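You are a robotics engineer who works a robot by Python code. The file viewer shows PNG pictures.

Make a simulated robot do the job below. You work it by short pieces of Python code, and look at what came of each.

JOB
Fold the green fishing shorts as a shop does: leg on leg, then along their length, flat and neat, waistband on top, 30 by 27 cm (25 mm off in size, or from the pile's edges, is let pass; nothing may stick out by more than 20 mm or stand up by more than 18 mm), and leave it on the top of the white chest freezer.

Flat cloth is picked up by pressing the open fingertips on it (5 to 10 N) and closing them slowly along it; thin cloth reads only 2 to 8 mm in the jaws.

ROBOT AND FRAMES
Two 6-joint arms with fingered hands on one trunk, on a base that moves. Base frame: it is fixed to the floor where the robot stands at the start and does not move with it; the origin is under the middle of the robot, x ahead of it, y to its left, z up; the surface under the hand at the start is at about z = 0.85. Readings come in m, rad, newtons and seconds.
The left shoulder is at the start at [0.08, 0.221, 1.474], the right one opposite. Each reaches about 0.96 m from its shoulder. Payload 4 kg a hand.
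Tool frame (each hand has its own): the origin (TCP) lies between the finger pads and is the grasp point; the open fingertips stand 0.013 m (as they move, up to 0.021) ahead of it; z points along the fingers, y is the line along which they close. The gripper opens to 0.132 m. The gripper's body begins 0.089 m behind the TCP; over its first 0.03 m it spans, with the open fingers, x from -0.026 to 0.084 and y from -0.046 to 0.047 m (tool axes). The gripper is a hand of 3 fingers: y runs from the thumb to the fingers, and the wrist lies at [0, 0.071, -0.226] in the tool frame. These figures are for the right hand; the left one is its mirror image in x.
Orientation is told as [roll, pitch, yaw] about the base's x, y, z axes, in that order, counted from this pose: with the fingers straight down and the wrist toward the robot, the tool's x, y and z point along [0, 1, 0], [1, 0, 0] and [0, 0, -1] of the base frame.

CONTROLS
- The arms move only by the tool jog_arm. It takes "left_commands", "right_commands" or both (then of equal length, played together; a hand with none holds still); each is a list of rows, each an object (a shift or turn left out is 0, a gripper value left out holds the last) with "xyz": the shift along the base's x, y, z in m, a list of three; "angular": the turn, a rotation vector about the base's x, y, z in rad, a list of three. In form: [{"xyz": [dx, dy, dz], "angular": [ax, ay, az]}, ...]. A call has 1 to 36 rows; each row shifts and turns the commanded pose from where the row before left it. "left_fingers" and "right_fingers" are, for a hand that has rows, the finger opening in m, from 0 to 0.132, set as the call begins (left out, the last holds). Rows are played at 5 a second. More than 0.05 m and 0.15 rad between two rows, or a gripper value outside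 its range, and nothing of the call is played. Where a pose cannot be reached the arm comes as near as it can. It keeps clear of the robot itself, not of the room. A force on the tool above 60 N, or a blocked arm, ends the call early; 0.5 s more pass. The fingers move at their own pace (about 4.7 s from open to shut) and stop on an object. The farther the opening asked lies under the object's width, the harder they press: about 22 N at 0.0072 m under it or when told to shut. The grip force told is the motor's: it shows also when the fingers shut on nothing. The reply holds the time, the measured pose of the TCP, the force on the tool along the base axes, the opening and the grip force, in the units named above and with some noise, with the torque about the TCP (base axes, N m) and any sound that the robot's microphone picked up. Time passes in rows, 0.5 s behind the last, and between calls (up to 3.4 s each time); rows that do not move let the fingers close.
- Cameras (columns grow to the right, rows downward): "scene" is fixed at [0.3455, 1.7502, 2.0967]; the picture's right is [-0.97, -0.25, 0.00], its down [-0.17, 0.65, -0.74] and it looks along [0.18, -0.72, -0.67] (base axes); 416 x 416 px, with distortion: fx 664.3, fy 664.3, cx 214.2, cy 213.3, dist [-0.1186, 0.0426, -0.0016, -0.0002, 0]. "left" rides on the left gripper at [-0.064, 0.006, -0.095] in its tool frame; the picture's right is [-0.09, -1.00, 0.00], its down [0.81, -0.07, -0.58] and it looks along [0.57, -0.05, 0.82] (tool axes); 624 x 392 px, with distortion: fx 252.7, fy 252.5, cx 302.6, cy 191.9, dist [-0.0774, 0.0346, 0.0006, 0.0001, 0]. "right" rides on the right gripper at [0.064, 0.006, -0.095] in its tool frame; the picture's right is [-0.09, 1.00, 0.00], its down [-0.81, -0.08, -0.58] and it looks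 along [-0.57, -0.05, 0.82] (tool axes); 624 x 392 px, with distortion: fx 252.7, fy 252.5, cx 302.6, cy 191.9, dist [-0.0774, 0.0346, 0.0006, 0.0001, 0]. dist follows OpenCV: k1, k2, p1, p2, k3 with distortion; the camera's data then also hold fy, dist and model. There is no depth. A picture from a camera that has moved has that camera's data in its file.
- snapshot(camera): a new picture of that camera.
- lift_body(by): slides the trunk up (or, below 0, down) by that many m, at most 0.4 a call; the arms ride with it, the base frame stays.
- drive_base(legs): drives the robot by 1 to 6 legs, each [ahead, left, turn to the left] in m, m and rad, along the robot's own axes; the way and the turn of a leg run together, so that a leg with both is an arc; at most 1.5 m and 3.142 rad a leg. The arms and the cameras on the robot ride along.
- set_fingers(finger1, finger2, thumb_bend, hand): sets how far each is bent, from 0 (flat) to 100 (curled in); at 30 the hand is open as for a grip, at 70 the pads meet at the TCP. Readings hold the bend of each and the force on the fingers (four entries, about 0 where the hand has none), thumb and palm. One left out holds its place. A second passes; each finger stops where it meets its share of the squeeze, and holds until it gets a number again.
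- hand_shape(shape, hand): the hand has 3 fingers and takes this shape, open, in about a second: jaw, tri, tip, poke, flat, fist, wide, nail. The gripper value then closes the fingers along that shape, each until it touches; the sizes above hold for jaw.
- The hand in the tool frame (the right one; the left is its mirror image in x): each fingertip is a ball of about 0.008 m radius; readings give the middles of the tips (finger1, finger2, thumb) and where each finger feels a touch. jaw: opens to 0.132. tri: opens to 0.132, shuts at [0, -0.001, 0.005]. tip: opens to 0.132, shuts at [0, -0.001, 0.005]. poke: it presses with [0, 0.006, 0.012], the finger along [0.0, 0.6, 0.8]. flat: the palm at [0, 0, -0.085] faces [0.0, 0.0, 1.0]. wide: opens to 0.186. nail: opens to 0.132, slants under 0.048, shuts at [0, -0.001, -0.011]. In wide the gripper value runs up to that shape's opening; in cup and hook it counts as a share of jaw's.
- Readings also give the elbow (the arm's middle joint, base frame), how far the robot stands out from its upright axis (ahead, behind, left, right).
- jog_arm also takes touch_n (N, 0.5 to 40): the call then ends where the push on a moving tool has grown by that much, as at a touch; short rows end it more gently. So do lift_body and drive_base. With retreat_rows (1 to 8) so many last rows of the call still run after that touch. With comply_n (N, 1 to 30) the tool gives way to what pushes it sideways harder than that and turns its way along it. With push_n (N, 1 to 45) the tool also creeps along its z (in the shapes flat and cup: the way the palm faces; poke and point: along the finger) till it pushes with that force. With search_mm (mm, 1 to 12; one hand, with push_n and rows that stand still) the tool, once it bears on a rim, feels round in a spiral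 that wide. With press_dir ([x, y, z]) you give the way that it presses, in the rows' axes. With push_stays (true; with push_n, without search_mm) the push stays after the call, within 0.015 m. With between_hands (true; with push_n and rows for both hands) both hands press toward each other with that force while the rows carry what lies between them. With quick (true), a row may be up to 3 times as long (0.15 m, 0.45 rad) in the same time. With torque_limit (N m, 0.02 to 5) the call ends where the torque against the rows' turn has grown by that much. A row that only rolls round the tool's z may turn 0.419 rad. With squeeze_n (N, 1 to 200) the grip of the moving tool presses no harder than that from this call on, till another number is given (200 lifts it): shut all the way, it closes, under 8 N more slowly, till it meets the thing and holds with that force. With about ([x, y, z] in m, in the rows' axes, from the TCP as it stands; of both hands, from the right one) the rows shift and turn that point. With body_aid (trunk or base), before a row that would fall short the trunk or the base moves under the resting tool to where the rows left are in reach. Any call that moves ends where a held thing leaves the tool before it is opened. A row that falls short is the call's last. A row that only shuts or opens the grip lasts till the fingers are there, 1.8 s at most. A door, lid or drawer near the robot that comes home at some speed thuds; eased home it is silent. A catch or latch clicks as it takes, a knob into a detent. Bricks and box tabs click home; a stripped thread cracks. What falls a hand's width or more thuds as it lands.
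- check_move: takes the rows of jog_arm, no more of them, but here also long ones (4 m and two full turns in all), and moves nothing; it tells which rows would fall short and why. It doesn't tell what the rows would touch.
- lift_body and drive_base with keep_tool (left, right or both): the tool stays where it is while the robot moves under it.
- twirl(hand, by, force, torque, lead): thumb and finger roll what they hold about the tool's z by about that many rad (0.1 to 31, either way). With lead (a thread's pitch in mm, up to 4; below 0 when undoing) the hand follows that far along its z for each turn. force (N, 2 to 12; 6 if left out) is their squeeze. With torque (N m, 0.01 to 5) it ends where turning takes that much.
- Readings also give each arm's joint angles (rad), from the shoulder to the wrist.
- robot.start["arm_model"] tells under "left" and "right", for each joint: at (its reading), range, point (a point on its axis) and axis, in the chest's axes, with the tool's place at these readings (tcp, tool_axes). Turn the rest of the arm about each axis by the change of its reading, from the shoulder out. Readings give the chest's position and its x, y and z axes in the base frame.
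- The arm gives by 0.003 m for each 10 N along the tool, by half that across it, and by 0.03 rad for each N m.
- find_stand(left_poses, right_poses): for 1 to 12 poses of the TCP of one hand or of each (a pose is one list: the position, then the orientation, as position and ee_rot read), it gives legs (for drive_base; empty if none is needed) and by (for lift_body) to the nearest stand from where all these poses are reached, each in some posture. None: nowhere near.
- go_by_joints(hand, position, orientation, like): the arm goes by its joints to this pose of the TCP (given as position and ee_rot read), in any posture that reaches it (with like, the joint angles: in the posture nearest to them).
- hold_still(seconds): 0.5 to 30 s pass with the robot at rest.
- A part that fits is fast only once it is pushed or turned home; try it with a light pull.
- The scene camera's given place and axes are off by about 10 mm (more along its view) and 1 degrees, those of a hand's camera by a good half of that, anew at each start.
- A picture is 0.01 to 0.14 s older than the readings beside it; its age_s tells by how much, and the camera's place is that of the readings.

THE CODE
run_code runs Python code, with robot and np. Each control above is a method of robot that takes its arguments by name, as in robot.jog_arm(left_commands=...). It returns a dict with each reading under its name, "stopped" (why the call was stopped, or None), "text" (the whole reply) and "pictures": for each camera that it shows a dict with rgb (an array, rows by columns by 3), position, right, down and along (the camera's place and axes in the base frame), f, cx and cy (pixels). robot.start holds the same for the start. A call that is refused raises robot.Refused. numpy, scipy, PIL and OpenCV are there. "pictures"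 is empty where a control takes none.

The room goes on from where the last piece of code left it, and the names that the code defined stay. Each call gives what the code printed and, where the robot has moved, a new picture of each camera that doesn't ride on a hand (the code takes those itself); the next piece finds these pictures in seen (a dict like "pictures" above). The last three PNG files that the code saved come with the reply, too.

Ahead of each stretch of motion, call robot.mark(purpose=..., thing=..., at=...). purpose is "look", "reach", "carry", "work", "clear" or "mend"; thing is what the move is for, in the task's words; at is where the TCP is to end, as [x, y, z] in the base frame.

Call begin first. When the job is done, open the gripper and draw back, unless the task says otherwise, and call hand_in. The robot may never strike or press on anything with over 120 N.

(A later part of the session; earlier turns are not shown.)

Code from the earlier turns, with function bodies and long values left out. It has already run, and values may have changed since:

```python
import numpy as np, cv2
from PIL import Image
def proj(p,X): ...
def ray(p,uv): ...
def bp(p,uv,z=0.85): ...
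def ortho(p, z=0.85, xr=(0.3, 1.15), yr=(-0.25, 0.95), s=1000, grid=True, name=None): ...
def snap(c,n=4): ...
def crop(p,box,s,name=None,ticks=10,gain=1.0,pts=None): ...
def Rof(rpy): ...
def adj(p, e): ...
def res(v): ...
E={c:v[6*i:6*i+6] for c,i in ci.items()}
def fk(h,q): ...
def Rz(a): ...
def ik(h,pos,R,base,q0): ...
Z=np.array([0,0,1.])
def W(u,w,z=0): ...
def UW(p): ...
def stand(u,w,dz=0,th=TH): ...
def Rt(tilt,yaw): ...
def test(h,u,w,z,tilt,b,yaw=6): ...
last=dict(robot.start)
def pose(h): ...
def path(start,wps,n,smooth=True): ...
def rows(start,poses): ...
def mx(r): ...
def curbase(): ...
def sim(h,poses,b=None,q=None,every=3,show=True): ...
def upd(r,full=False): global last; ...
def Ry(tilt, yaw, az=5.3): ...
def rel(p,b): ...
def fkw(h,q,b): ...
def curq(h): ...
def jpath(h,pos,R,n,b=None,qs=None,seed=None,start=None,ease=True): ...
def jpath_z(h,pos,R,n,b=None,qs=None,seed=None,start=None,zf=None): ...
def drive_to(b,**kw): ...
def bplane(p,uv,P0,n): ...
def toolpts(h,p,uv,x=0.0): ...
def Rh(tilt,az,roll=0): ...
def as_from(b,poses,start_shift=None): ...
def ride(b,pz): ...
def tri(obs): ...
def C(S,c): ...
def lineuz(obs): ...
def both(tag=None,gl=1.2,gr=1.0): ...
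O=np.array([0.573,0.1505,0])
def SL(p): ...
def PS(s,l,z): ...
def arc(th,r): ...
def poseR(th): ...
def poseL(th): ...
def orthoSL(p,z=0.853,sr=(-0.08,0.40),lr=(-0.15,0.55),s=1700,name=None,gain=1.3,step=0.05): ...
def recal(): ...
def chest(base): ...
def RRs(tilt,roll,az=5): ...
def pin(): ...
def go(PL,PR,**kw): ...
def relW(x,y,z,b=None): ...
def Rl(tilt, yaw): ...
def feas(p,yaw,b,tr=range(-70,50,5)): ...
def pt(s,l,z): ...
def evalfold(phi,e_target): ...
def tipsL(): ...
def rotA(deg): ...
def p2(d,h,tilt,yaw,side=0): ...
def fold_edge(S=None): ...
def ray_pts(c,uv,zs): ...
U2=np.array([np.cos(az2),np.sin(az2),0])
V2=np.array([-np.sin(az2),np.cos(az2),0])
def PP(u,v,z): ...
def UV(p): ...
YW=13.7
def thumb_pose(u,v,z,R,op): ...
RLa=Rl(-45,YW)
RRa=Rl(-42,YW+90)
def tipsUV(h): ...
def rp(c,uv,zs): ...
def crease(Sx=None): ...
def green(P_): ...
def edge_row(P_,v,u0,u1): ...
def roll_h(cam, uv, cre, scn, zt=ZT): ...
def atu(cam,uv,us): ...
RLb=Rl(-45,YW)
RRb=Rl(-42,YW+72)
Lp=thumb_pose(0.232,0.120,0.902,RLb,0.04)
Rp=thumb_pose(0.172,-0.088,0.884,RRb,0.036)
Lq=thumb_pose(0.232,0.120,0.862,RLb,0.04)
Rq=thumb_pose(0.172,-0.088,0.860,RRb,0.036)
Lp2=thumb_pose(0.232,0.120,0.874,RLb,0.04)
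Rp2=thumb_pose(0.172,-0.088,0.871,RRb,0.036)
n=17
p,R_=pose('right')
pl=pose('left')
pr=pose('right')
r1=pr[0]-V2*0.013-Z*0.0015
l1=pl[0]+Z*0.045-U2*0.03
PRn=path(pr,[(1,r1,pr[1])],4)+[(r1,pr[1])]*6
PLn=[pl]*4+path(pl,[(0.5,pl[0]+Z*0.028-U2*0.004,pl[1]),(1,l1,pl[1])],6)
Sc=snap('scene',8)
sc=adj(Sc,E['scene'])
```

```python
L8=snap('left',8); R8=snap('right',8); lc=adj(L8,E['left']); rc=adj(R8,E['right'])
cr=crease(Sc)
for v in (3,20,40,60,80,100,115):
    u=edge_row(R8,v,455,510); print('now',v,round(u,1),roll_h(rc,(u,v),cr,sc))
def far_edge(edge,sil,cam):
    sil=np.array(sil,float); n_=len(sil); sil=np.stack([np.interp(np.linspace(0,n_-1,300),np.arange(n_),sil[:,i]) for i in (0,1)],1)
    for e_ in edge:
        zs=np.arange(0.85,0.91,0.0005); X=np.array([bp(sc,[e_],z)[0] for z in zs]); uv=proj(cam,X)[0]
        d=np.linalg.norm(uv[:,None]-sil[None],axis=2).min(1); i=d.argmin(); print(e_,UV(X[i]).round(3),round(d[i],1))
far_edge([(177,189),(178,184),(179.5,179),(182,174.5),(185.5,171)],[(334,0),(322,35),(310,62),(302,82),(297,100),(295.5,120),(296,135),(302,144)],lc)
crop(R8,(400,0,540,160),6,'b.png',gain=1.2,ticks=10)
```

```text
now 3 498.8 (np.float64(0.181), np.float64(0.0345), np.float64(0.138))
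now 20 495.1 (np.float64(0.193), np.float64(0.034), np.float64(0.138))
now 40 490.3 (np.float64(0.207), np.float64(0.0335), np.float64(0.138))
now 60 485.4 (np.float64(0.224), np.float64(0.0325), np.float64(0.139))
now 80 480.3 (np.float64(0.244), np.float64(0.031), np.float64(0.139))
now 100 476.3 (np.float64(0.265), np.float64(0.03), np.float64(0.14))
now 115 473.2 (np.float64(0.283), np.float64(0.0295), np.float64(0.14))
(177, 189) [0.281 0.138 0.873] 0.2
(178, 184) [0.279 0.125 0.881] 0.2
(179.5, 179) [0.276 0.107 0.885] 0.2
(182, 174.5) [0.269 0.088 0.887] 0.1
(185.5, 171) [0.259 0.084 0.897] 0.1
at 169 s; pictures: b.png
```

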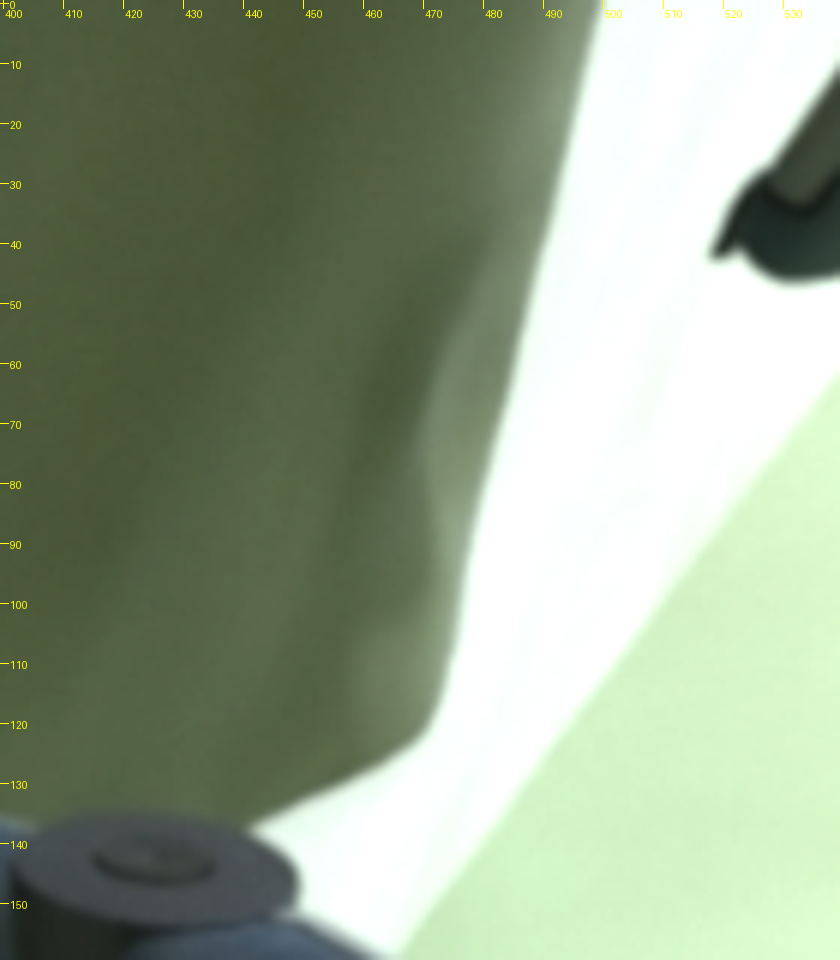

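```python
pl=pose('left')
RLc=Rl(-54,YW)
a1=thumb_pose(0.172,0.119,0.895,RLc,0.039)
robot.mark(purpose='work',thing='fold of the green fishing shorts, pressed flat',at=[float(x) for x in a1[0]-Z*0.028])
go(path(pl,[(1,a1[0],RLc)],4),None)
def pat(h,depth,shift,touch=9,up=0.032):
    R0={'xyz':[0.,0.,0.],'angular':[0.,0.,0.]}
    rw=[{'xyz':[0.,0.,-depth/8]} for i in range(8)]+[dict(R0) for i in range(3)]
    prof=[(0.0,0.35),(0.06,0.8),(0.35,1.0),(0.75,1.0),(1.0,0.9)]; prev=np.zeros(3)
    for f,g_ in prof:
        q=shift*f+Z*up*g_; rw.append({'xyz':[float(x) for x in q-prev]}); prev=q
    r=robot.jog_arm(**{h+'_commands':rw},touch_n=touch,retreat_rows=8); upd(r); return r
pat('left',0.033,-U2*0.058)
print(tipsUV('left'),tipsUV('right'))
L8=snap('left',6); R8=snap('right',8); Sc=snap('scene',8); lc=adj(L8,E['left']); rc=adj(R8,E['right']); sc=adj(Sc,E['scene'])
cr=crease(Sc); print(cr)
for v in (3,20,40,60,80,100,115):
    u=edge_row(R8,v,455,510); print('now',v,round(u,1),roll_h(rc,(u,v),cr,sc))
crop(L8,(0,0,624,392),2,'a.png',gain=1.3,ticks=20); crop(R8,(0,0,624,392),2,'b.png',gain=1.3,ticks=20); crop(Sc,(160,115,280,205),10,'c.png',gain=1.3)
```

```text
[(np.float64(0.009557828039491715), np.float64(0.03963724545694896))]
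stopped: None t 170.0 base [0.1183, 0.0321, 0.215] chest [0.1204, 0.034, 1.4597]
left p [0.7247, 0.3104, 0.9203] uw [0.2632 0.1489 0.9203] rpy [-0.007, -0.939, 0.244] F [0.2, -0.8, 0.2] w 0.039 gf 0.1 q [-0.188, 0.15, 0.0, 1.58, -0.047, -1.492, 0.209]
right p [0.7656, 0.1115, 0.8843] uw [ 0.2608 -0.0542  0.8843] rpy [0.003, -0.735, 1.499] F [-3.0, 3.4, 6.7] w 0.0351 gf 0.1 q [-0.117, 0.466, 0.0, 1.094, 0.035, -1.546, -1.169]
stopped: None t 174.1 base [0.1183, 0.0321, 0.215] chest [0.1205, 0.0336, 1.4597]
left p [0.6682, 0.2968, 0.9081] uw [0.2051 0.1476 0.9081] rpy [-0.007, -0.939, 0.243] F [0.6, -0.2, -0.4] w 0.0402 gf 0.0 q [-0.22, -0.002, 0.0, 1.726, -0.054, -1.487, 0.241]
right p [0.7665, 0.1117, 0.8856] uw [ 0.2617 -0.0542  0.8856] rpy [0.004, -0.733, 1.499] F [-2.0, 1.5, 3.3] w 0.0357 gf 0.0 q [-0.119, 0.469, 0.0, 1.094, 0.033, -1.55, -1.168]
[[0.1472 0.1071 0.9284]
 [0.1488 0.1318 0.9268]
 [0.1122 0.1195 0.8817]] [[ 0.1736 -0.059   0.8981]
 [ 0.1964 -0.0663  0.8987]
 [ 0.1729 -0.1003  0.8646]]
[[0.267, 0.139], [0.23, 0.138], [0.187, 0.137], [0.129, 0.134], [0.072, 0.132], [0.037, 0.133]]
now 3 489.6 (np.float64(0.182), np.float64(0.0285), np.float64(0.137))
now 20 487.5 (np.float64(0.194), np.float64(0.029), np.float64(0.138))
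now 40 484.7 (np.float64(0.209), np.float64(0.0295), np.float64(0.139))
now 60 481.8 (np.float64(0.226), np.float64(0.03), np.float64(0.139))
now 80 478.2 (np.float64(0.245), np.float64(0.0295), np.float64(0.139))
now 100 474.7 (np.float64(0.267), np.float64(0.0295), np.float64(0.14))
now 115 471.8 (np.float64(0.284), np.float64(0.029), np.float64(0.14))
at 174 s; pictures: scene, a.png, b.png, c.png
```

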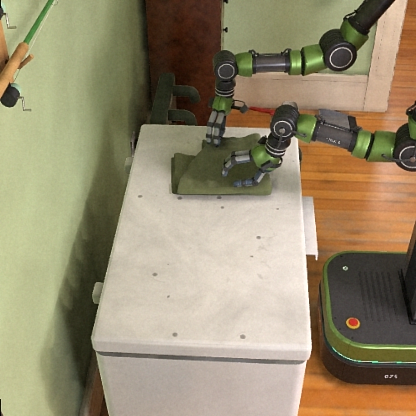

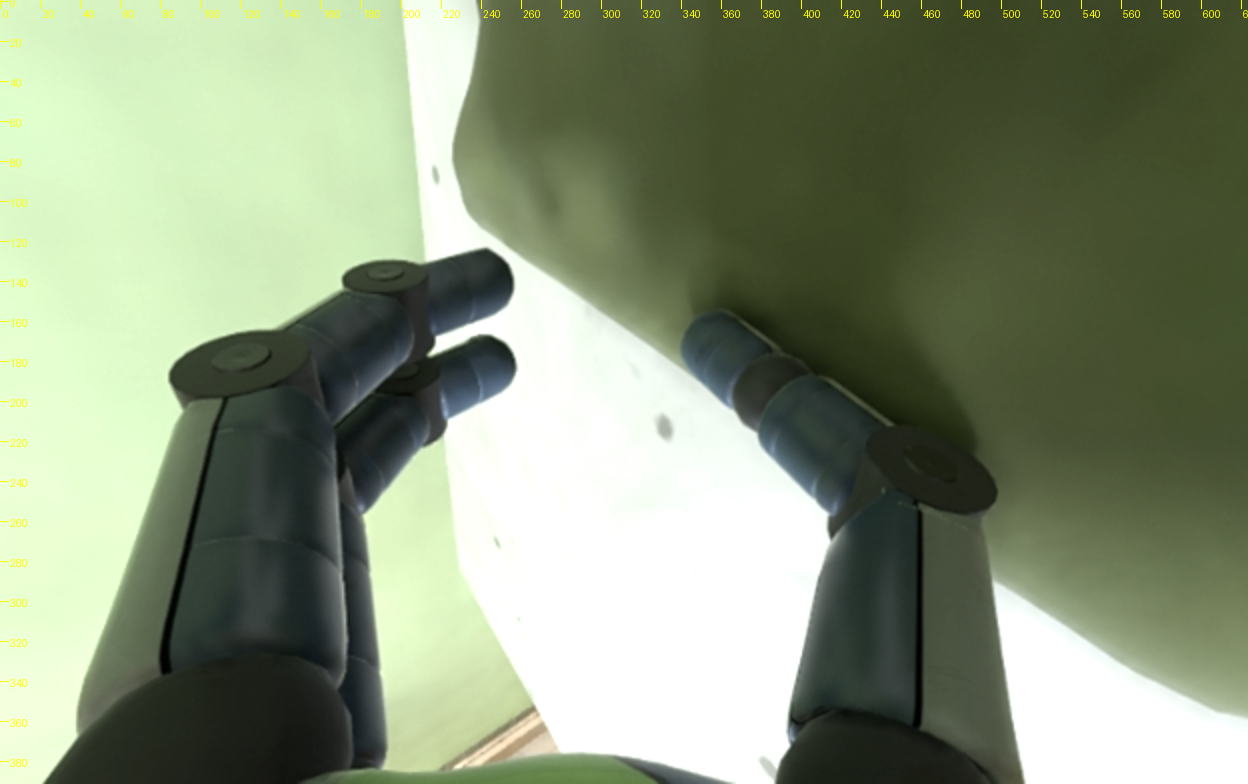

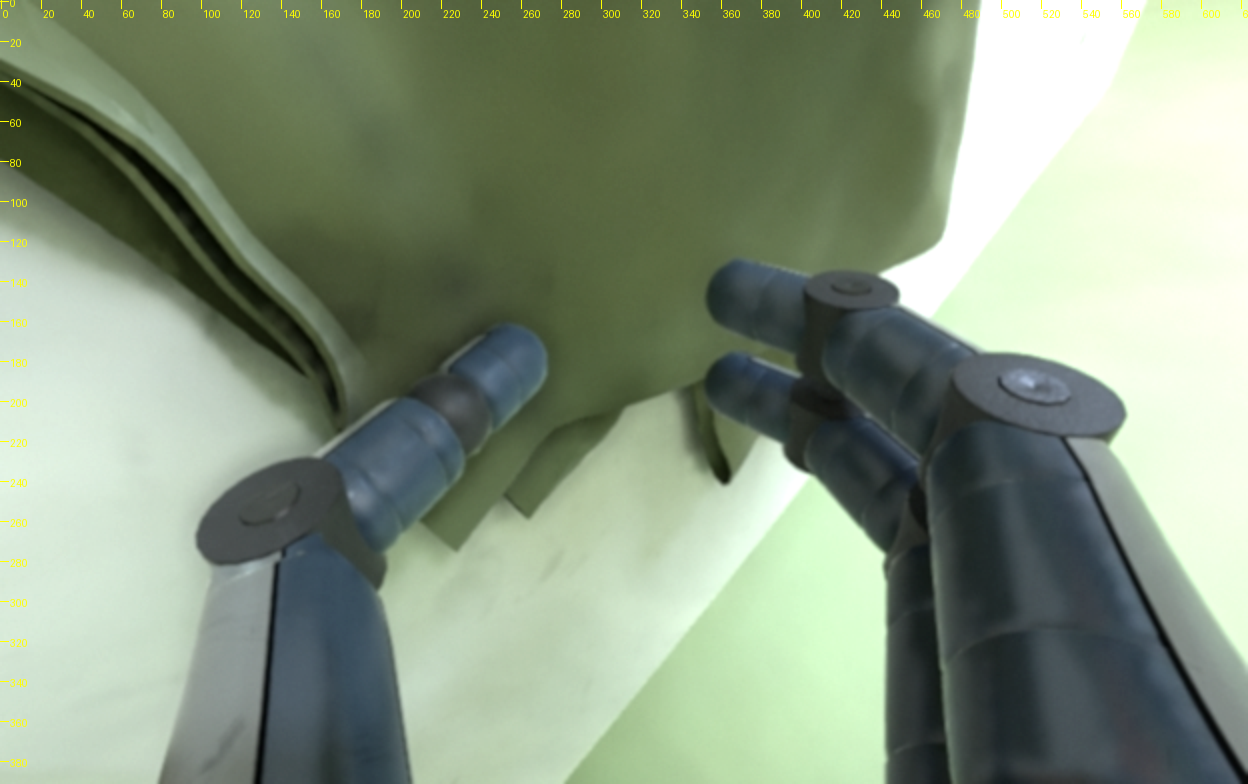

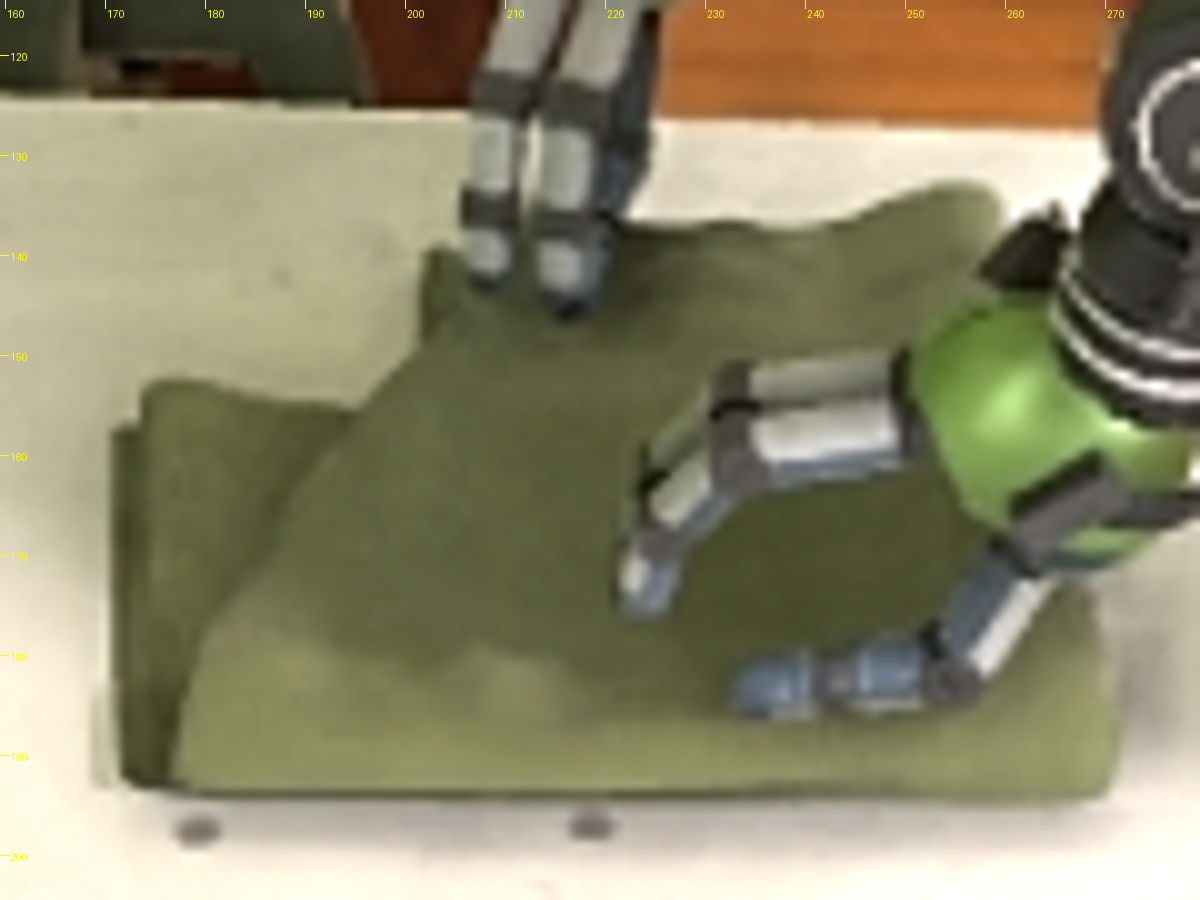

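```python
print(last['text'][:1200])
```

```text
time_s: 174.1
left_position: [0.6682, 0.2968, 0.9081]
left_ee_rot: [-0.007, -0.939, 0.243]
left_force: [0.6, -0.2, -0.4]
left_ft_torque: [0.03, 0.06, 0.01]
left_grip_width: 0.0402
left_finger_force: 0.0
left_shape: jaw
left_bend: [58.0, 58.0, 57.0]
left_finger forces: [0.0, 0.1, 0.1, 0.0, 0.0, 0.1]
left_fingertips: [[-0.0125, 0.0282, 0.0043], [0.0122, 0.0279, 0.0064], [0.0, -0.0301, 0.0035]]
left_joint angles: [-0.22, -0.002, 0.0, 1.726, -0.054, -1.487, 0.241]
left_elbow: [0.186, 0.265, 1.085]
right_position: [0.7665, 0.1117, 0.8856]
right_ee_rot: [0.004, -0.733, 1.499]
right_force: [-2.0, 1.5, 3.3]
right_ft_torque: [-0.18, -0.33, -0.22]
right_grip_width: 0.0357
right_finger_force: 0.0
right_shape: jaw
right_bend: [59.0, 60.0, 59.0]
right_finger forces: [0.0, 0.1, 0.0, 0.0, 0.0, 0.0]
right_fingertips: [[0.0124, 0.0245, 0.0053], [-0.0115, 0.0249, 0.0048], [0.0005, -0.0273, 0.0037]]
right_joint angles: [-0.119, 0.469, 0.0, 1.094, 0.033, -1.55, -1.168]
right_elbow: [0.435, -0.099, 1.142]
left joints allow a turn about the tool's z of: [3.316, -2.443]
a touch in row 12; it went on from row 13
trunk travel left (down, up): [-0.712, 0.128]
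robot x, y, heading: [0.1183, 0.0321, 0.215]
sta
at 174 s; pictures: none, as the robot has not moved
```

```python
pl=pose('left'); pr=pose('right')
RRc=Rl(-54,YW+93)
def tl(u,v,z,R=RLc): return thumb_pose(u,v,z,R,0.039)[0]
def tr(u,v,z,R=RRc): return thumb_pose(u,v,z,R,0.036)[0]
b1=tl(0.113,0.118,0.862); b2=tl(0.057,0.116,0.862)
PLn=path(pl,[(1,b1,RLc)],4)+[(b1,RLc)]*3+path((b1,RLc),[(0.35,tl(0.11,0.118,0.892),RLc),(0.65,tl(0.06,0.116,0.895),RLc),(1,b2,RLc)],12)+[(b2,RLc)]*4
c1=tr(0.046,-0.086,0.859)
PRn=path(pr,[(0.2,pr[0]+Z*0.032,pr[1]),(0.5,thumb_pose(0.085,-0.09,0.91,Rl(-51,YW+87),0.036)[0],Rl(-51,YW+87)),(0.7,tr(0.046,-0.086,0.898),RRc),(1,c1,RRc)],19)+[(c1,RRc)]*4
Le=thumb_pose(-0.055,0.10,0.905,RLa,0.039); Re=thumb_pose(0.079,-0.177,0.926,RRa,0.036)
PL2=path((b2,RLc),[(0.4,tl(0.052,0.116,0.90),RLc),(1,Le[0],RLa)],9)
PR2=path((c1,RRc),[(0.4,tr(0.046,-0.09,0.90),RRc),(1,Re[0],RRa)],9)
robot.mark(purpose='work',thing='fold and waistband of the green fishing shorts, pressed flat',at=[float(x) for x in b2])
ok=go(PLn,PRn)
print(tipsUV('left'),tipsUV('right'))
Sp={c:snap(c,2) for c in ('left','right','scene')}
if ok and not last['stopped']:
    robot.mark(purpose='clear',thing='green fishing shorts',at=[float(x) for x in Le[0]])
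    go(PL2,PR2)
L8=snap('left',6); R8=snap('right',8); Sc=snap('scene',8); lc=adj(L8,E['left']); rc=adj(R8,E['right']); sc=adj(Sc,E['scene'])
cr=crease(Sc); print(cr)
for v in (5,30,60,90,120):
    u=edge_row(R8,v,420,475); print('now',v,round(u,1),roll_h(rc,(u,v),cr,sc))
crop(L8,(0,0,624,392),2,'a.png',gain=1.3,ticks=20); crop(R8,(0,0,624,392),2,'b.png',gain=1.3,ticks=20); crop(Sc,(160,115,280,205),10,'c.png',gain=1.3)
```

```text
[(np.float64(0.01825601496141265), np.float64(0.0014191569157625296)), (np.float64(0.021915491296333762), np.float64(0.05260487881246793))]
stopped: None t 179.3 base [0.1182, 0.0321, 0.215] chest [0.118, 0.0325, 1.4598]
left p [0.6139, 0.2791, 0.8903] uw [0.1483 0.1419 0.8903] rpy [0.007, -0.95, 0.232] F [0.2, -1.3, 8.2] w 0.0384 gf 0.1 q [-0.279, -0.145, 0.0, 1.813, -0.079, -1.431, 0.302]
right p [0.6345, 0.0885, 0.8846] uw [ 0.1278 -0.0487  0.8846] rpy [-0.004, -0.942, 1.861] F [-3.9, 0.1, 9.7] w 0.0336 gf 0.1 q [-0.054, 0.178, 0.0, 1.436, 0.244, -1.616, -1.578]
[[0.0901 0.1026 0.9107]
 [0.0916 0.1273 0.9093]
 [0.0581 0.1145 0.8659]] [[ 0.0317 -0.0567  0.9013]
 [ 0.0556 -0.0557  0.9019]
 [ 0.0457 -0.0859  0.8625]]
[(np.float64(0.029064685613580655), np.float64(0.029088820866572274)), (np.float64(0.0248530864299463), np.float64(0.039974458548428474))]
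stopped: None t 181.7 base [0.1182, 0.0321, 0.215] chest [0.1197, 0.033, 1.4597]
left p [0.5126, 0.239, 0.9247] uw [0.0407 0.1243 0.9247] rpy [0.007, -0.784, 0.239] F [0.1, -0.7, -0.6] w 0.0399 gf 0.1 q [-0.424, -0.312, 0.0, 2.121, -0.042, -1.731, 0.443]
right p [0.6872, 0.014, 0.9438] uw [ 0.1634 -0.1327  0.9438] rpy [0.007, -0.737, 1.808] F [-2.5, 0.7, -0.2] w 0.0351 gf 0.1 q [0.038, 0.264, 0.0, 1.567, 0.038, -1.838, -1.625]
[[0.267, 0.14], [0.23, 0.139], [0.187, 0.14], [0.129, 0.138], [0.072, 0.132], [0.037, 0.132]]
now 5 449.9 (np.float64(0.015), np.float64(0.025), np.float64(0.132))
now 30 448.2 (np.float64(0.038), np.float64(0.028), np.float64(0.133))
now 60 443.5 (np.float64(0.07), np.float64(0.029), np.float64(0.133))
now 90 437.7 (np.float64(0.106), np.float64(0.027), np.float64(0.136))
now 120 432.3 (np.float64(0.147), np.float64(0.026), np.float64(0.139))
at 182 s; pictures: scene, a.png, b.png, c.png
```

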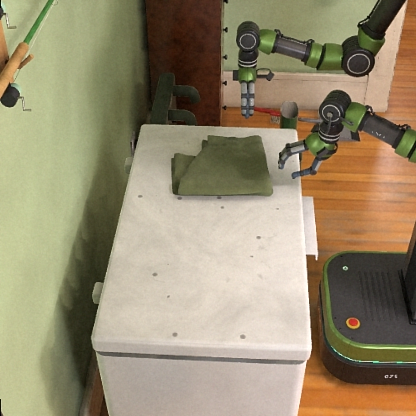

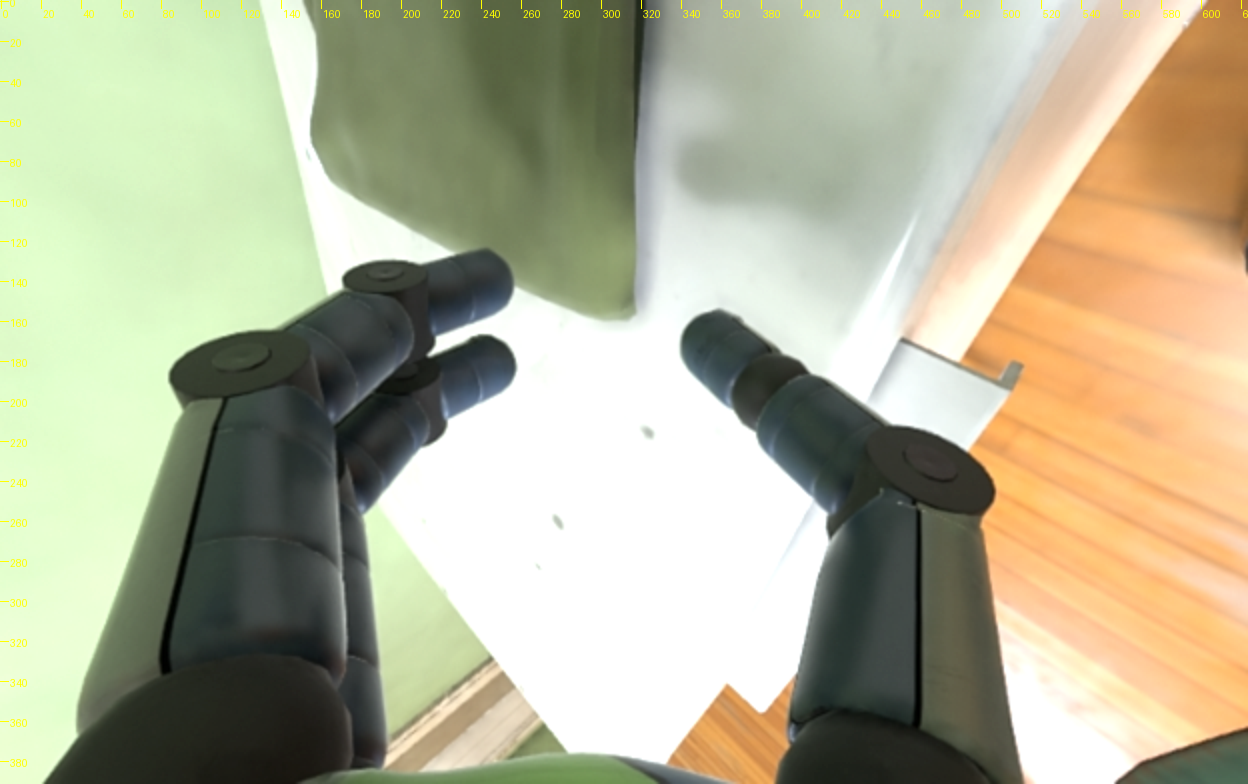

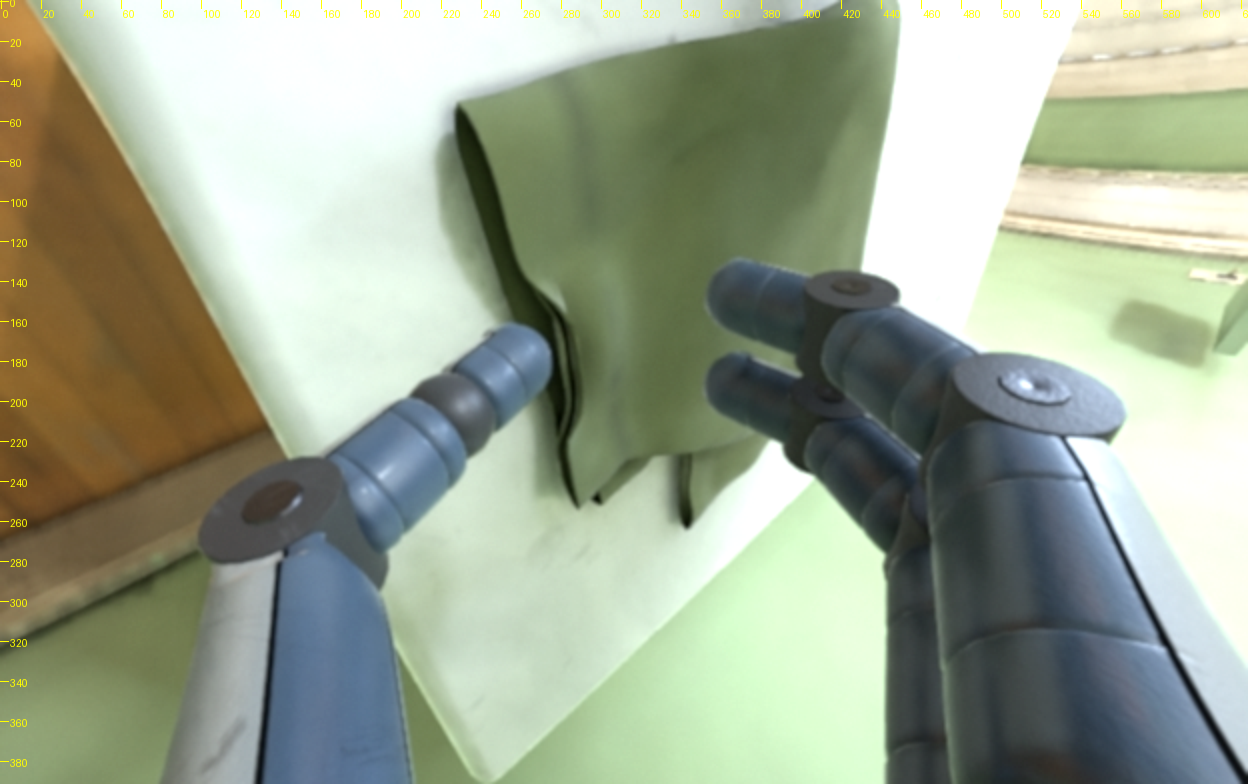

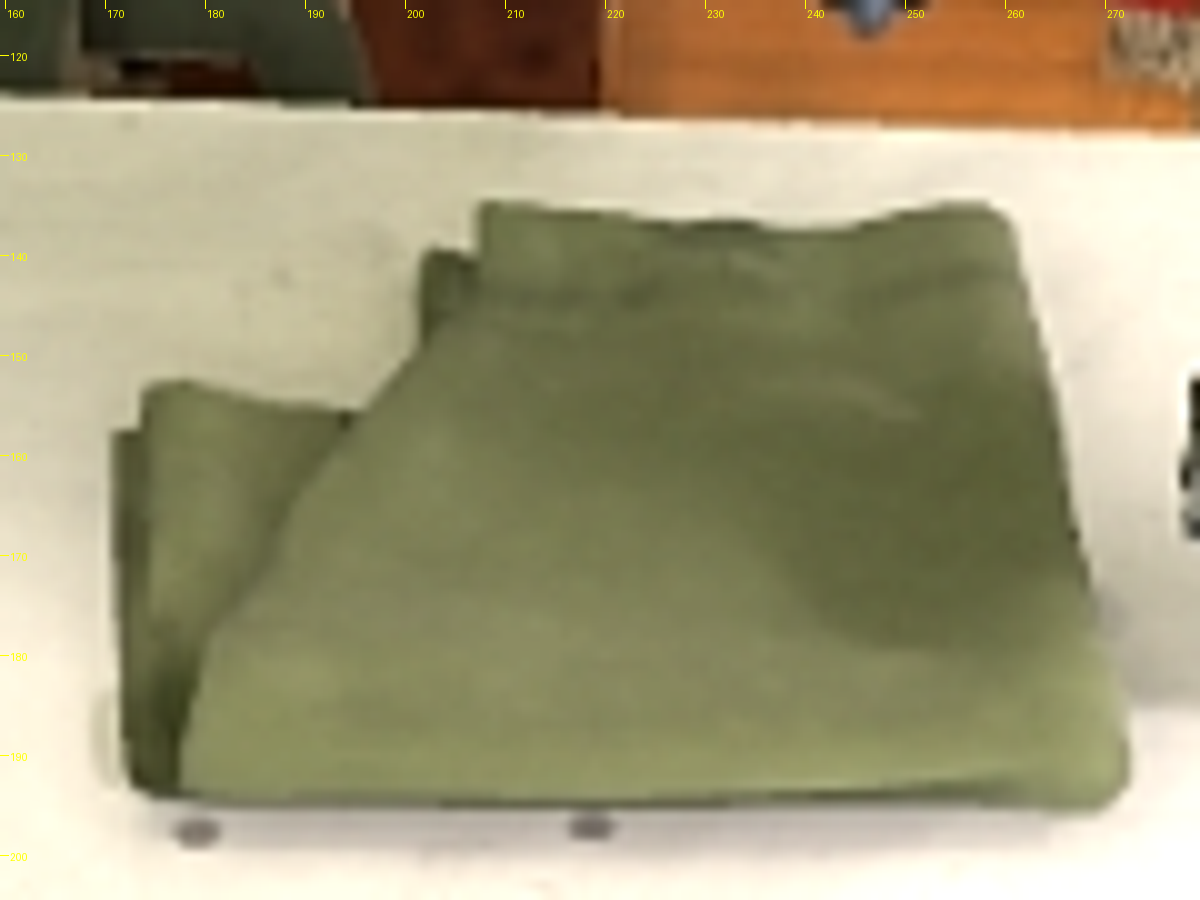

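```python
crop(L8,(135,0,345,175),5,'a.png',gain=1.4,ticks=10)
crop(R8,(215,0,465,275),4,'b.png',gain=1.3,ticks=10)
crop(Sp['right'],(0,0,624,392),2,'c.png',gain=1.3,ticks=20)
print(UV(np.array(lc['position'])),UV(np.array(rc['position'])))
far_edge([(177.5,190),(178.3,184),(179.7,179),(182,174.5),(185.5,171),(189,165)],[(153,0),(157,18),(158,35),(156,52),(154.5,68),(157,78),(164,90)],lc)
for uv in [(316.5,10),(316.5,50),(316.5,90),(317,130)]: print('L nose',uv,rp(lc,uv,(0.862,0.87,0.878)))
for uv in [(229,51),(260,42),(300,29),(340,20),(380,13),(410,6)]: print('R nose',uv,rp(rc,uv,(0.862,0.87,0.878)))
for uv in [(260.5,137),(263,148),(265.5,160),(268.3,172),(271,183)]: print('S nose',uv,rp(sc,uv,(0.862,0.87,0.878)))
for a_,b_ in [((289,254),(207.3,134.7)),((298,251),(202.3,139.5)),((343,264),(175,152.7)),((229,51),(259.7,135.7))]:
    X,e=tri([(rc,[a_]),(sc,[b_])]); print(UV(X).round(3),e)
```

```text
[-0.1055  0.0384  0.9989] [ 0.0174 -0.223   1.0148]
(177.5, 190) [0.28  0.14  0.871] 2.3
(178.3, 184) [0.278 0.123 0.879] 0.2
(179.7, 179) [0.276 0.098 0.878] 0.1
(182, 174.5) [0.271 0.067 0.87 ] 0.2
(185.5, 171) [0.262 0.052 0.871] 0.1
(189, 165) [0.252 0.034 0.88 ] 6.2
L nose (316.5, 10) [[0.02, 0.034, 0.862], [0.012, 0.034, 0.87], [0.005, 0.034, 0.878]]
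L nose (316.5, 50) [[0.016, 0.055, 0.862], [0.009, 0.054, 0.87], [0.002, 0.053, 0.878]]
L nose (316.5, 90) [[0.012, 0.08, 0.862], [0.005, 0.077, 0.87], [-0.002, 0.075, 0.878]]
L nose (317, 130) [[0.007, 0.107, 0.862], [0.0, 0.103, 0.87], [-0.006, 0.099, 0.878]]
R nose (229, 51) [[0.027, -0.146, 0.862], [0.026, -0.15, 0.87], [0.026, -0.154, 0.878]]
R nose (260, 42) [[0.025, -0.124, 0.862], [0.024, -0.129, 0.87], [0.024, -0.134, 0.878]]
R nose (300, 29) [[0.021, -0.09, 0.862], [0.021, -0.097, 0.87], [0.02, -0.104, 0.878]]
R nose (340, 20) [[0.018, -0.048, 0.862], [0.018, -0.057, 0.87], [0.018, -0.067, 0.878]]
R nose (380, 13) [[0.016, 0.005, 0.862], [0.016, -0.007, 0.87], [0.016, -0.019, 0.878]]
R nose (410, 6) [[0.012, 0.055, 0.862], [0.013, 0.041, 0.87], [0.013, 0.026, 0.878]]
S nose (260.5, 137) [[0.034, -0.144, 0.862], [0.034, -0.133, 0.87], [0.035, -0.121, 0.878]]
S nose (263, 148) [[0.028, -0.085, 0.862], [0.028, -0.074, 0.87], [0.029, -0.063, 0.878]]
S nose (265.5, 160) [[0.022, -0.023, 0.862], [0.023, -0.013, 0.87], [0.024, -0.002, 0.878]]
S nose (268.3, 172) [[0.016, 0.035, 0.862], [0.017, 0.046, 0.87], [0.017, 0.056, 0.878]]
S nose (271, 183) [[0.01, 0.087, 0.862], [0.011, 0.097, 0.87], [0.012, 0.107, 0.878]]
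[ 0.203 -0.136  0.871] [0.0007, 0.0007]
[ 0.218 -0.12   0.863] [0.0009, 0.0009]
[ 0.3   -0.049  0.863] [0.0003, 0.0003]
[ 0.031 -0.148  0.864] [0.0047, 0.0047]
at 182 s; pictures: a.png, b.png, c.png
```

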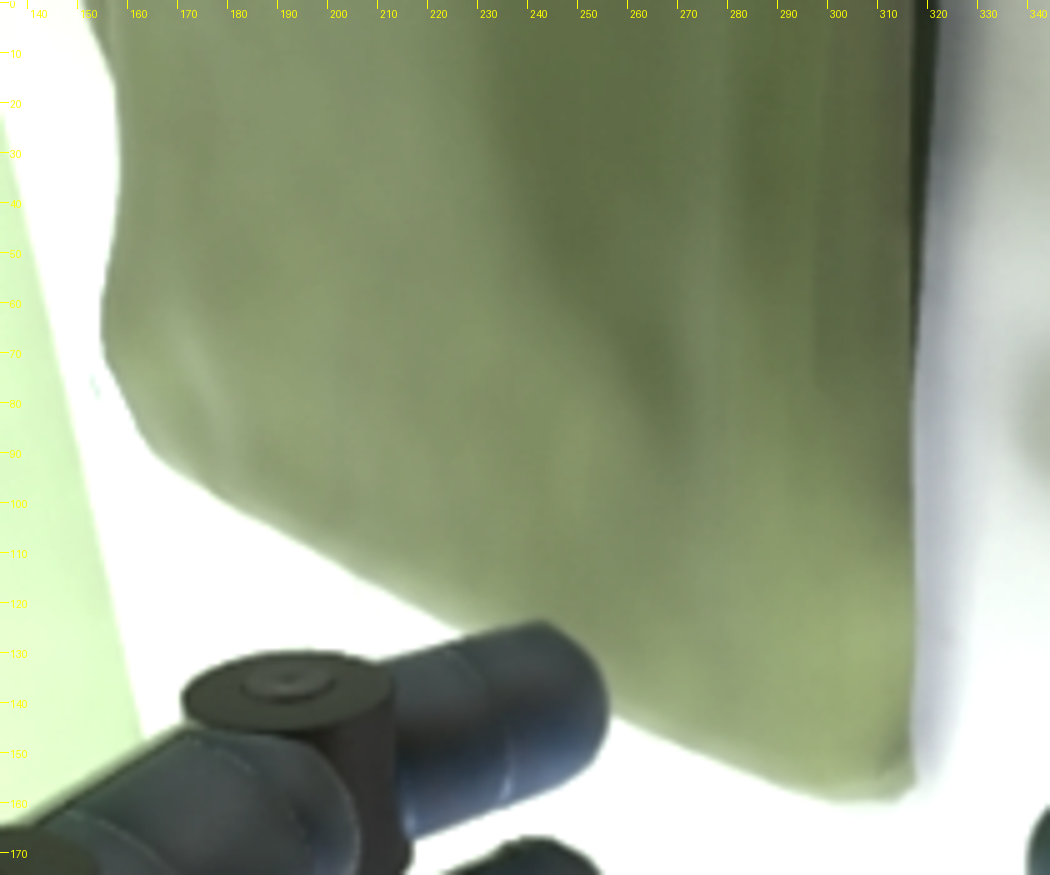

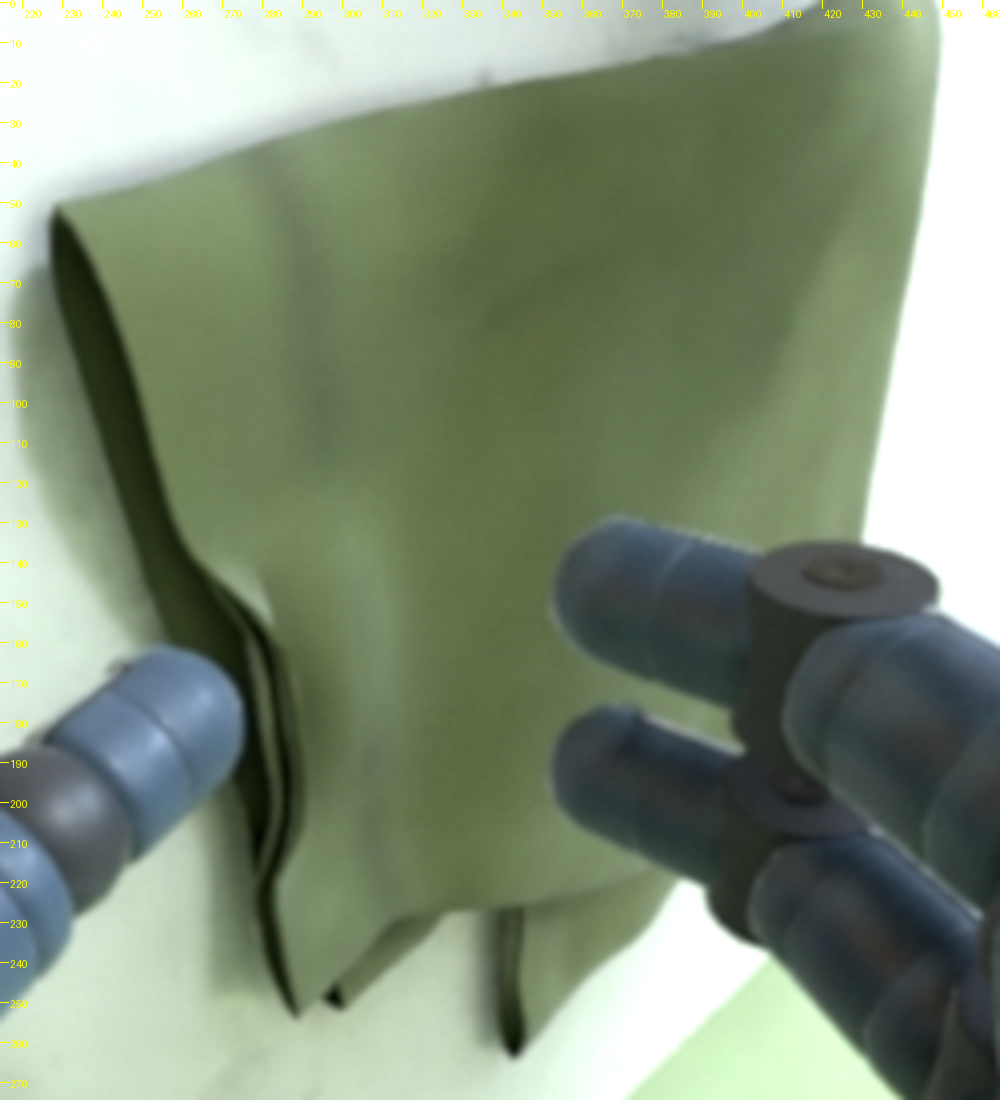

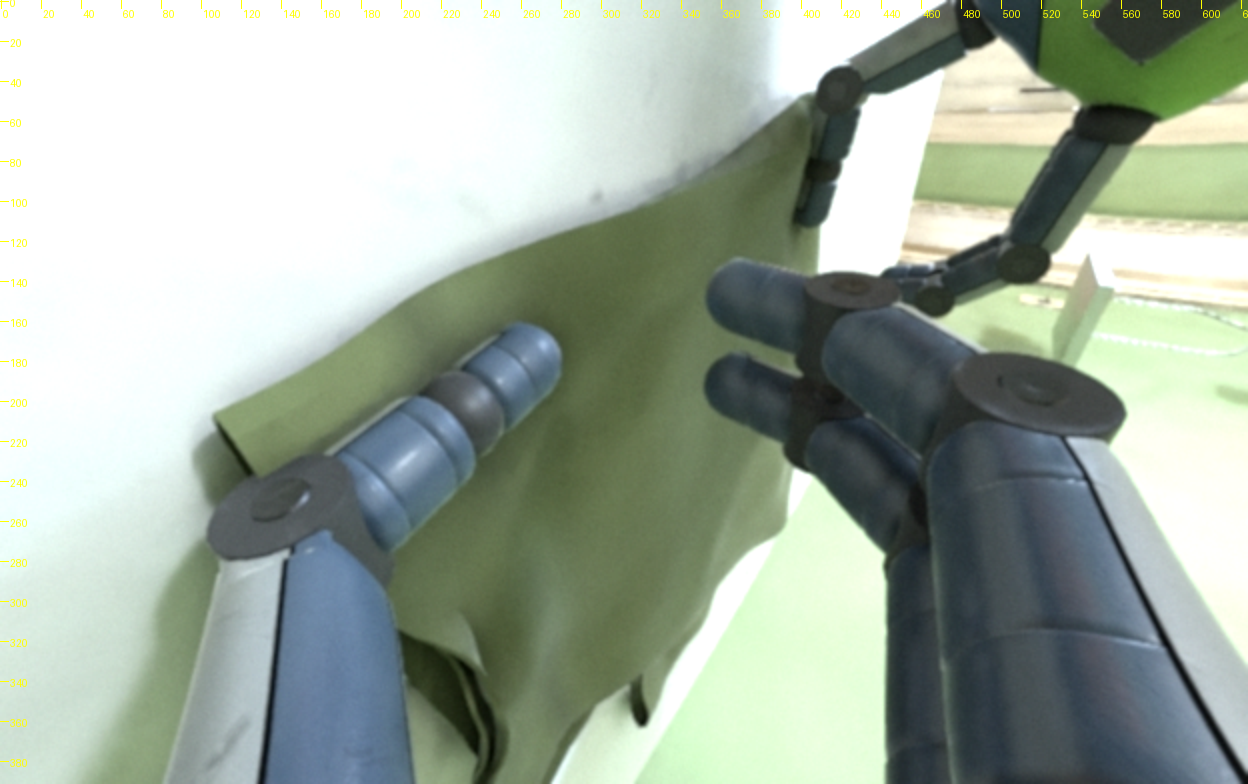

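```python
from scipy.ndimage import gaussian_filter as gf
def orthoUV(cam,z,ur=(-0.02,0.33),vr=(-0.17,0.17),s=1000):
    us=np.arange(ur[1],ur[0],-1/s); vs=np.arange(vr[1],vr[0],-1/s); Vg,Ug=np.meshgrid(vs,us)
    Wp=O+Ug[...,None]*U2+Vg[...,None]*V2+Z*z
    uv,d,r2=proj(cam,Wp); uv[(d<=0)|(r2>3.2)]=-10
    return cv2.remap(cam['rgb'].astype('f4'),uv[...,0].astype('f4'),uv[...,1].astype('f4'),cv2.INTER_CUBIC)
L8=snap('left',16); R8=snap('right',16); Sc=snap('scene',16); lc=adj(L8,E['left']); rc=adj(R8,E['right']); sc=adj(Sc,E['scene'])
ims=[]
for cam in (lc,rc,sc):
    o=orthoUV(cam,0.874)[...,1]; m=np.median(o[200:300,60:160]); ims.append(np.clip((o/m-0.7)/0.65*255,0,255))
I=Image.fromarray(np.hstack(ims).astype('u1')).resize((1530,525),Image.BICUBIC); I.save('a.png')
zs=np.arange(0.856,0.898,0.002)
def band(x): x=np.log(x+5); return gf(x,2.0)
st={k:[band(orthoUV(c,z)[...,1]) for z in zs] for k,c in (('l',lc),('r',rc),('s',sc))}
def ncc(a,b):
    yy,xx=np.mgrid[:a.shape[0],:a.shape[1]]; M=np.c_[np.ones(a.size),xx.ravel(),yy.ravel()]
    f=lambda t: t.ravel()-M@np.linalg.lstsq(M,t.ravel(),rcond=None)[0]
    a=f(a); b=f(b); return a@b/np.sqrt((a@a)*(b@b)+1e-12)
for u,v in [(0.045,0.09),(0.045,0.05),(0.07,0.09),(0.09,0.07),(0.11,0.05),(0.045,0.0),(0.045,-0.04),(0.07,-0.04),(0.06,-0.105),(0.13,-0.1)]:
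    i=int((0.33-u)*1000); j=int((0.17-v)*1000); sl=(slice(i-18,i+18),slice(j-22,j+22)); out=[]
    for a_,b_ in (('l','r'),('l','s'),('r','s')):
        c=np.array([ncc(st[a_][k][sl],st[b_][k][sl]) for k in range(len(zs))]); out.append((a_+b_,round(float(zs[c.argmax()]),3),round(float(c.max()),2)))
    print(u,v,out)
```

```text
code95:13: RuntimeWarning: invalid value encountered in log
  def band(x): x=np.log(x+5); return gf(x,2.0)
0.045 0.09 [('lr', 0.858, 0.64), ('ls', 0.874, 0.49), ('rs', 0.884, 0.54)]
0.045 0.05 [('lr', 0.856, nan), ('ls', 0.856, nan), ('rs', 0.878, 0.68)]
0.07 0.09 [('lr', 0.87, 0.87), ('ls', 0.868, 0.77), ('rs', 0.884, 0.81)]
0.09 0.07 [('lr', 0.864, 0.93), ('ls', 0.868, 0.89), ('rs', 0.866, 0.83)]
0.11 0.05 [('lr', 0.856, nan), ('ls', 0.856, nan), ('rs', 0.866, 0.84)]
0.045 0.0 [('lr', 0.856, nan), ('ls', 0.856, nan), ('rs', 0.888, 0.37)]
0.045 -0.04 [('lr', 0.868, 0.0), ('ls', 0.858, -0.0), ('rs', 0.864, 0.71)]
0.07 -0.04 [('lr', 0.884, 0.0), ('ls', 0.876, 0.0), ('rs', 0.876, 0.46)]
0.06 -0.105 [('lr', 0.87, -0.0), ('ls', 0.88, 0.0), ('rs', 0.866, 0.62)]
0.13 -0.1 [('lr', 0.856, 0.0), ('ls', 0.876, 0.0), ('rs', 0.874, 0.81)]
at 182 s; pictures: a.png
```

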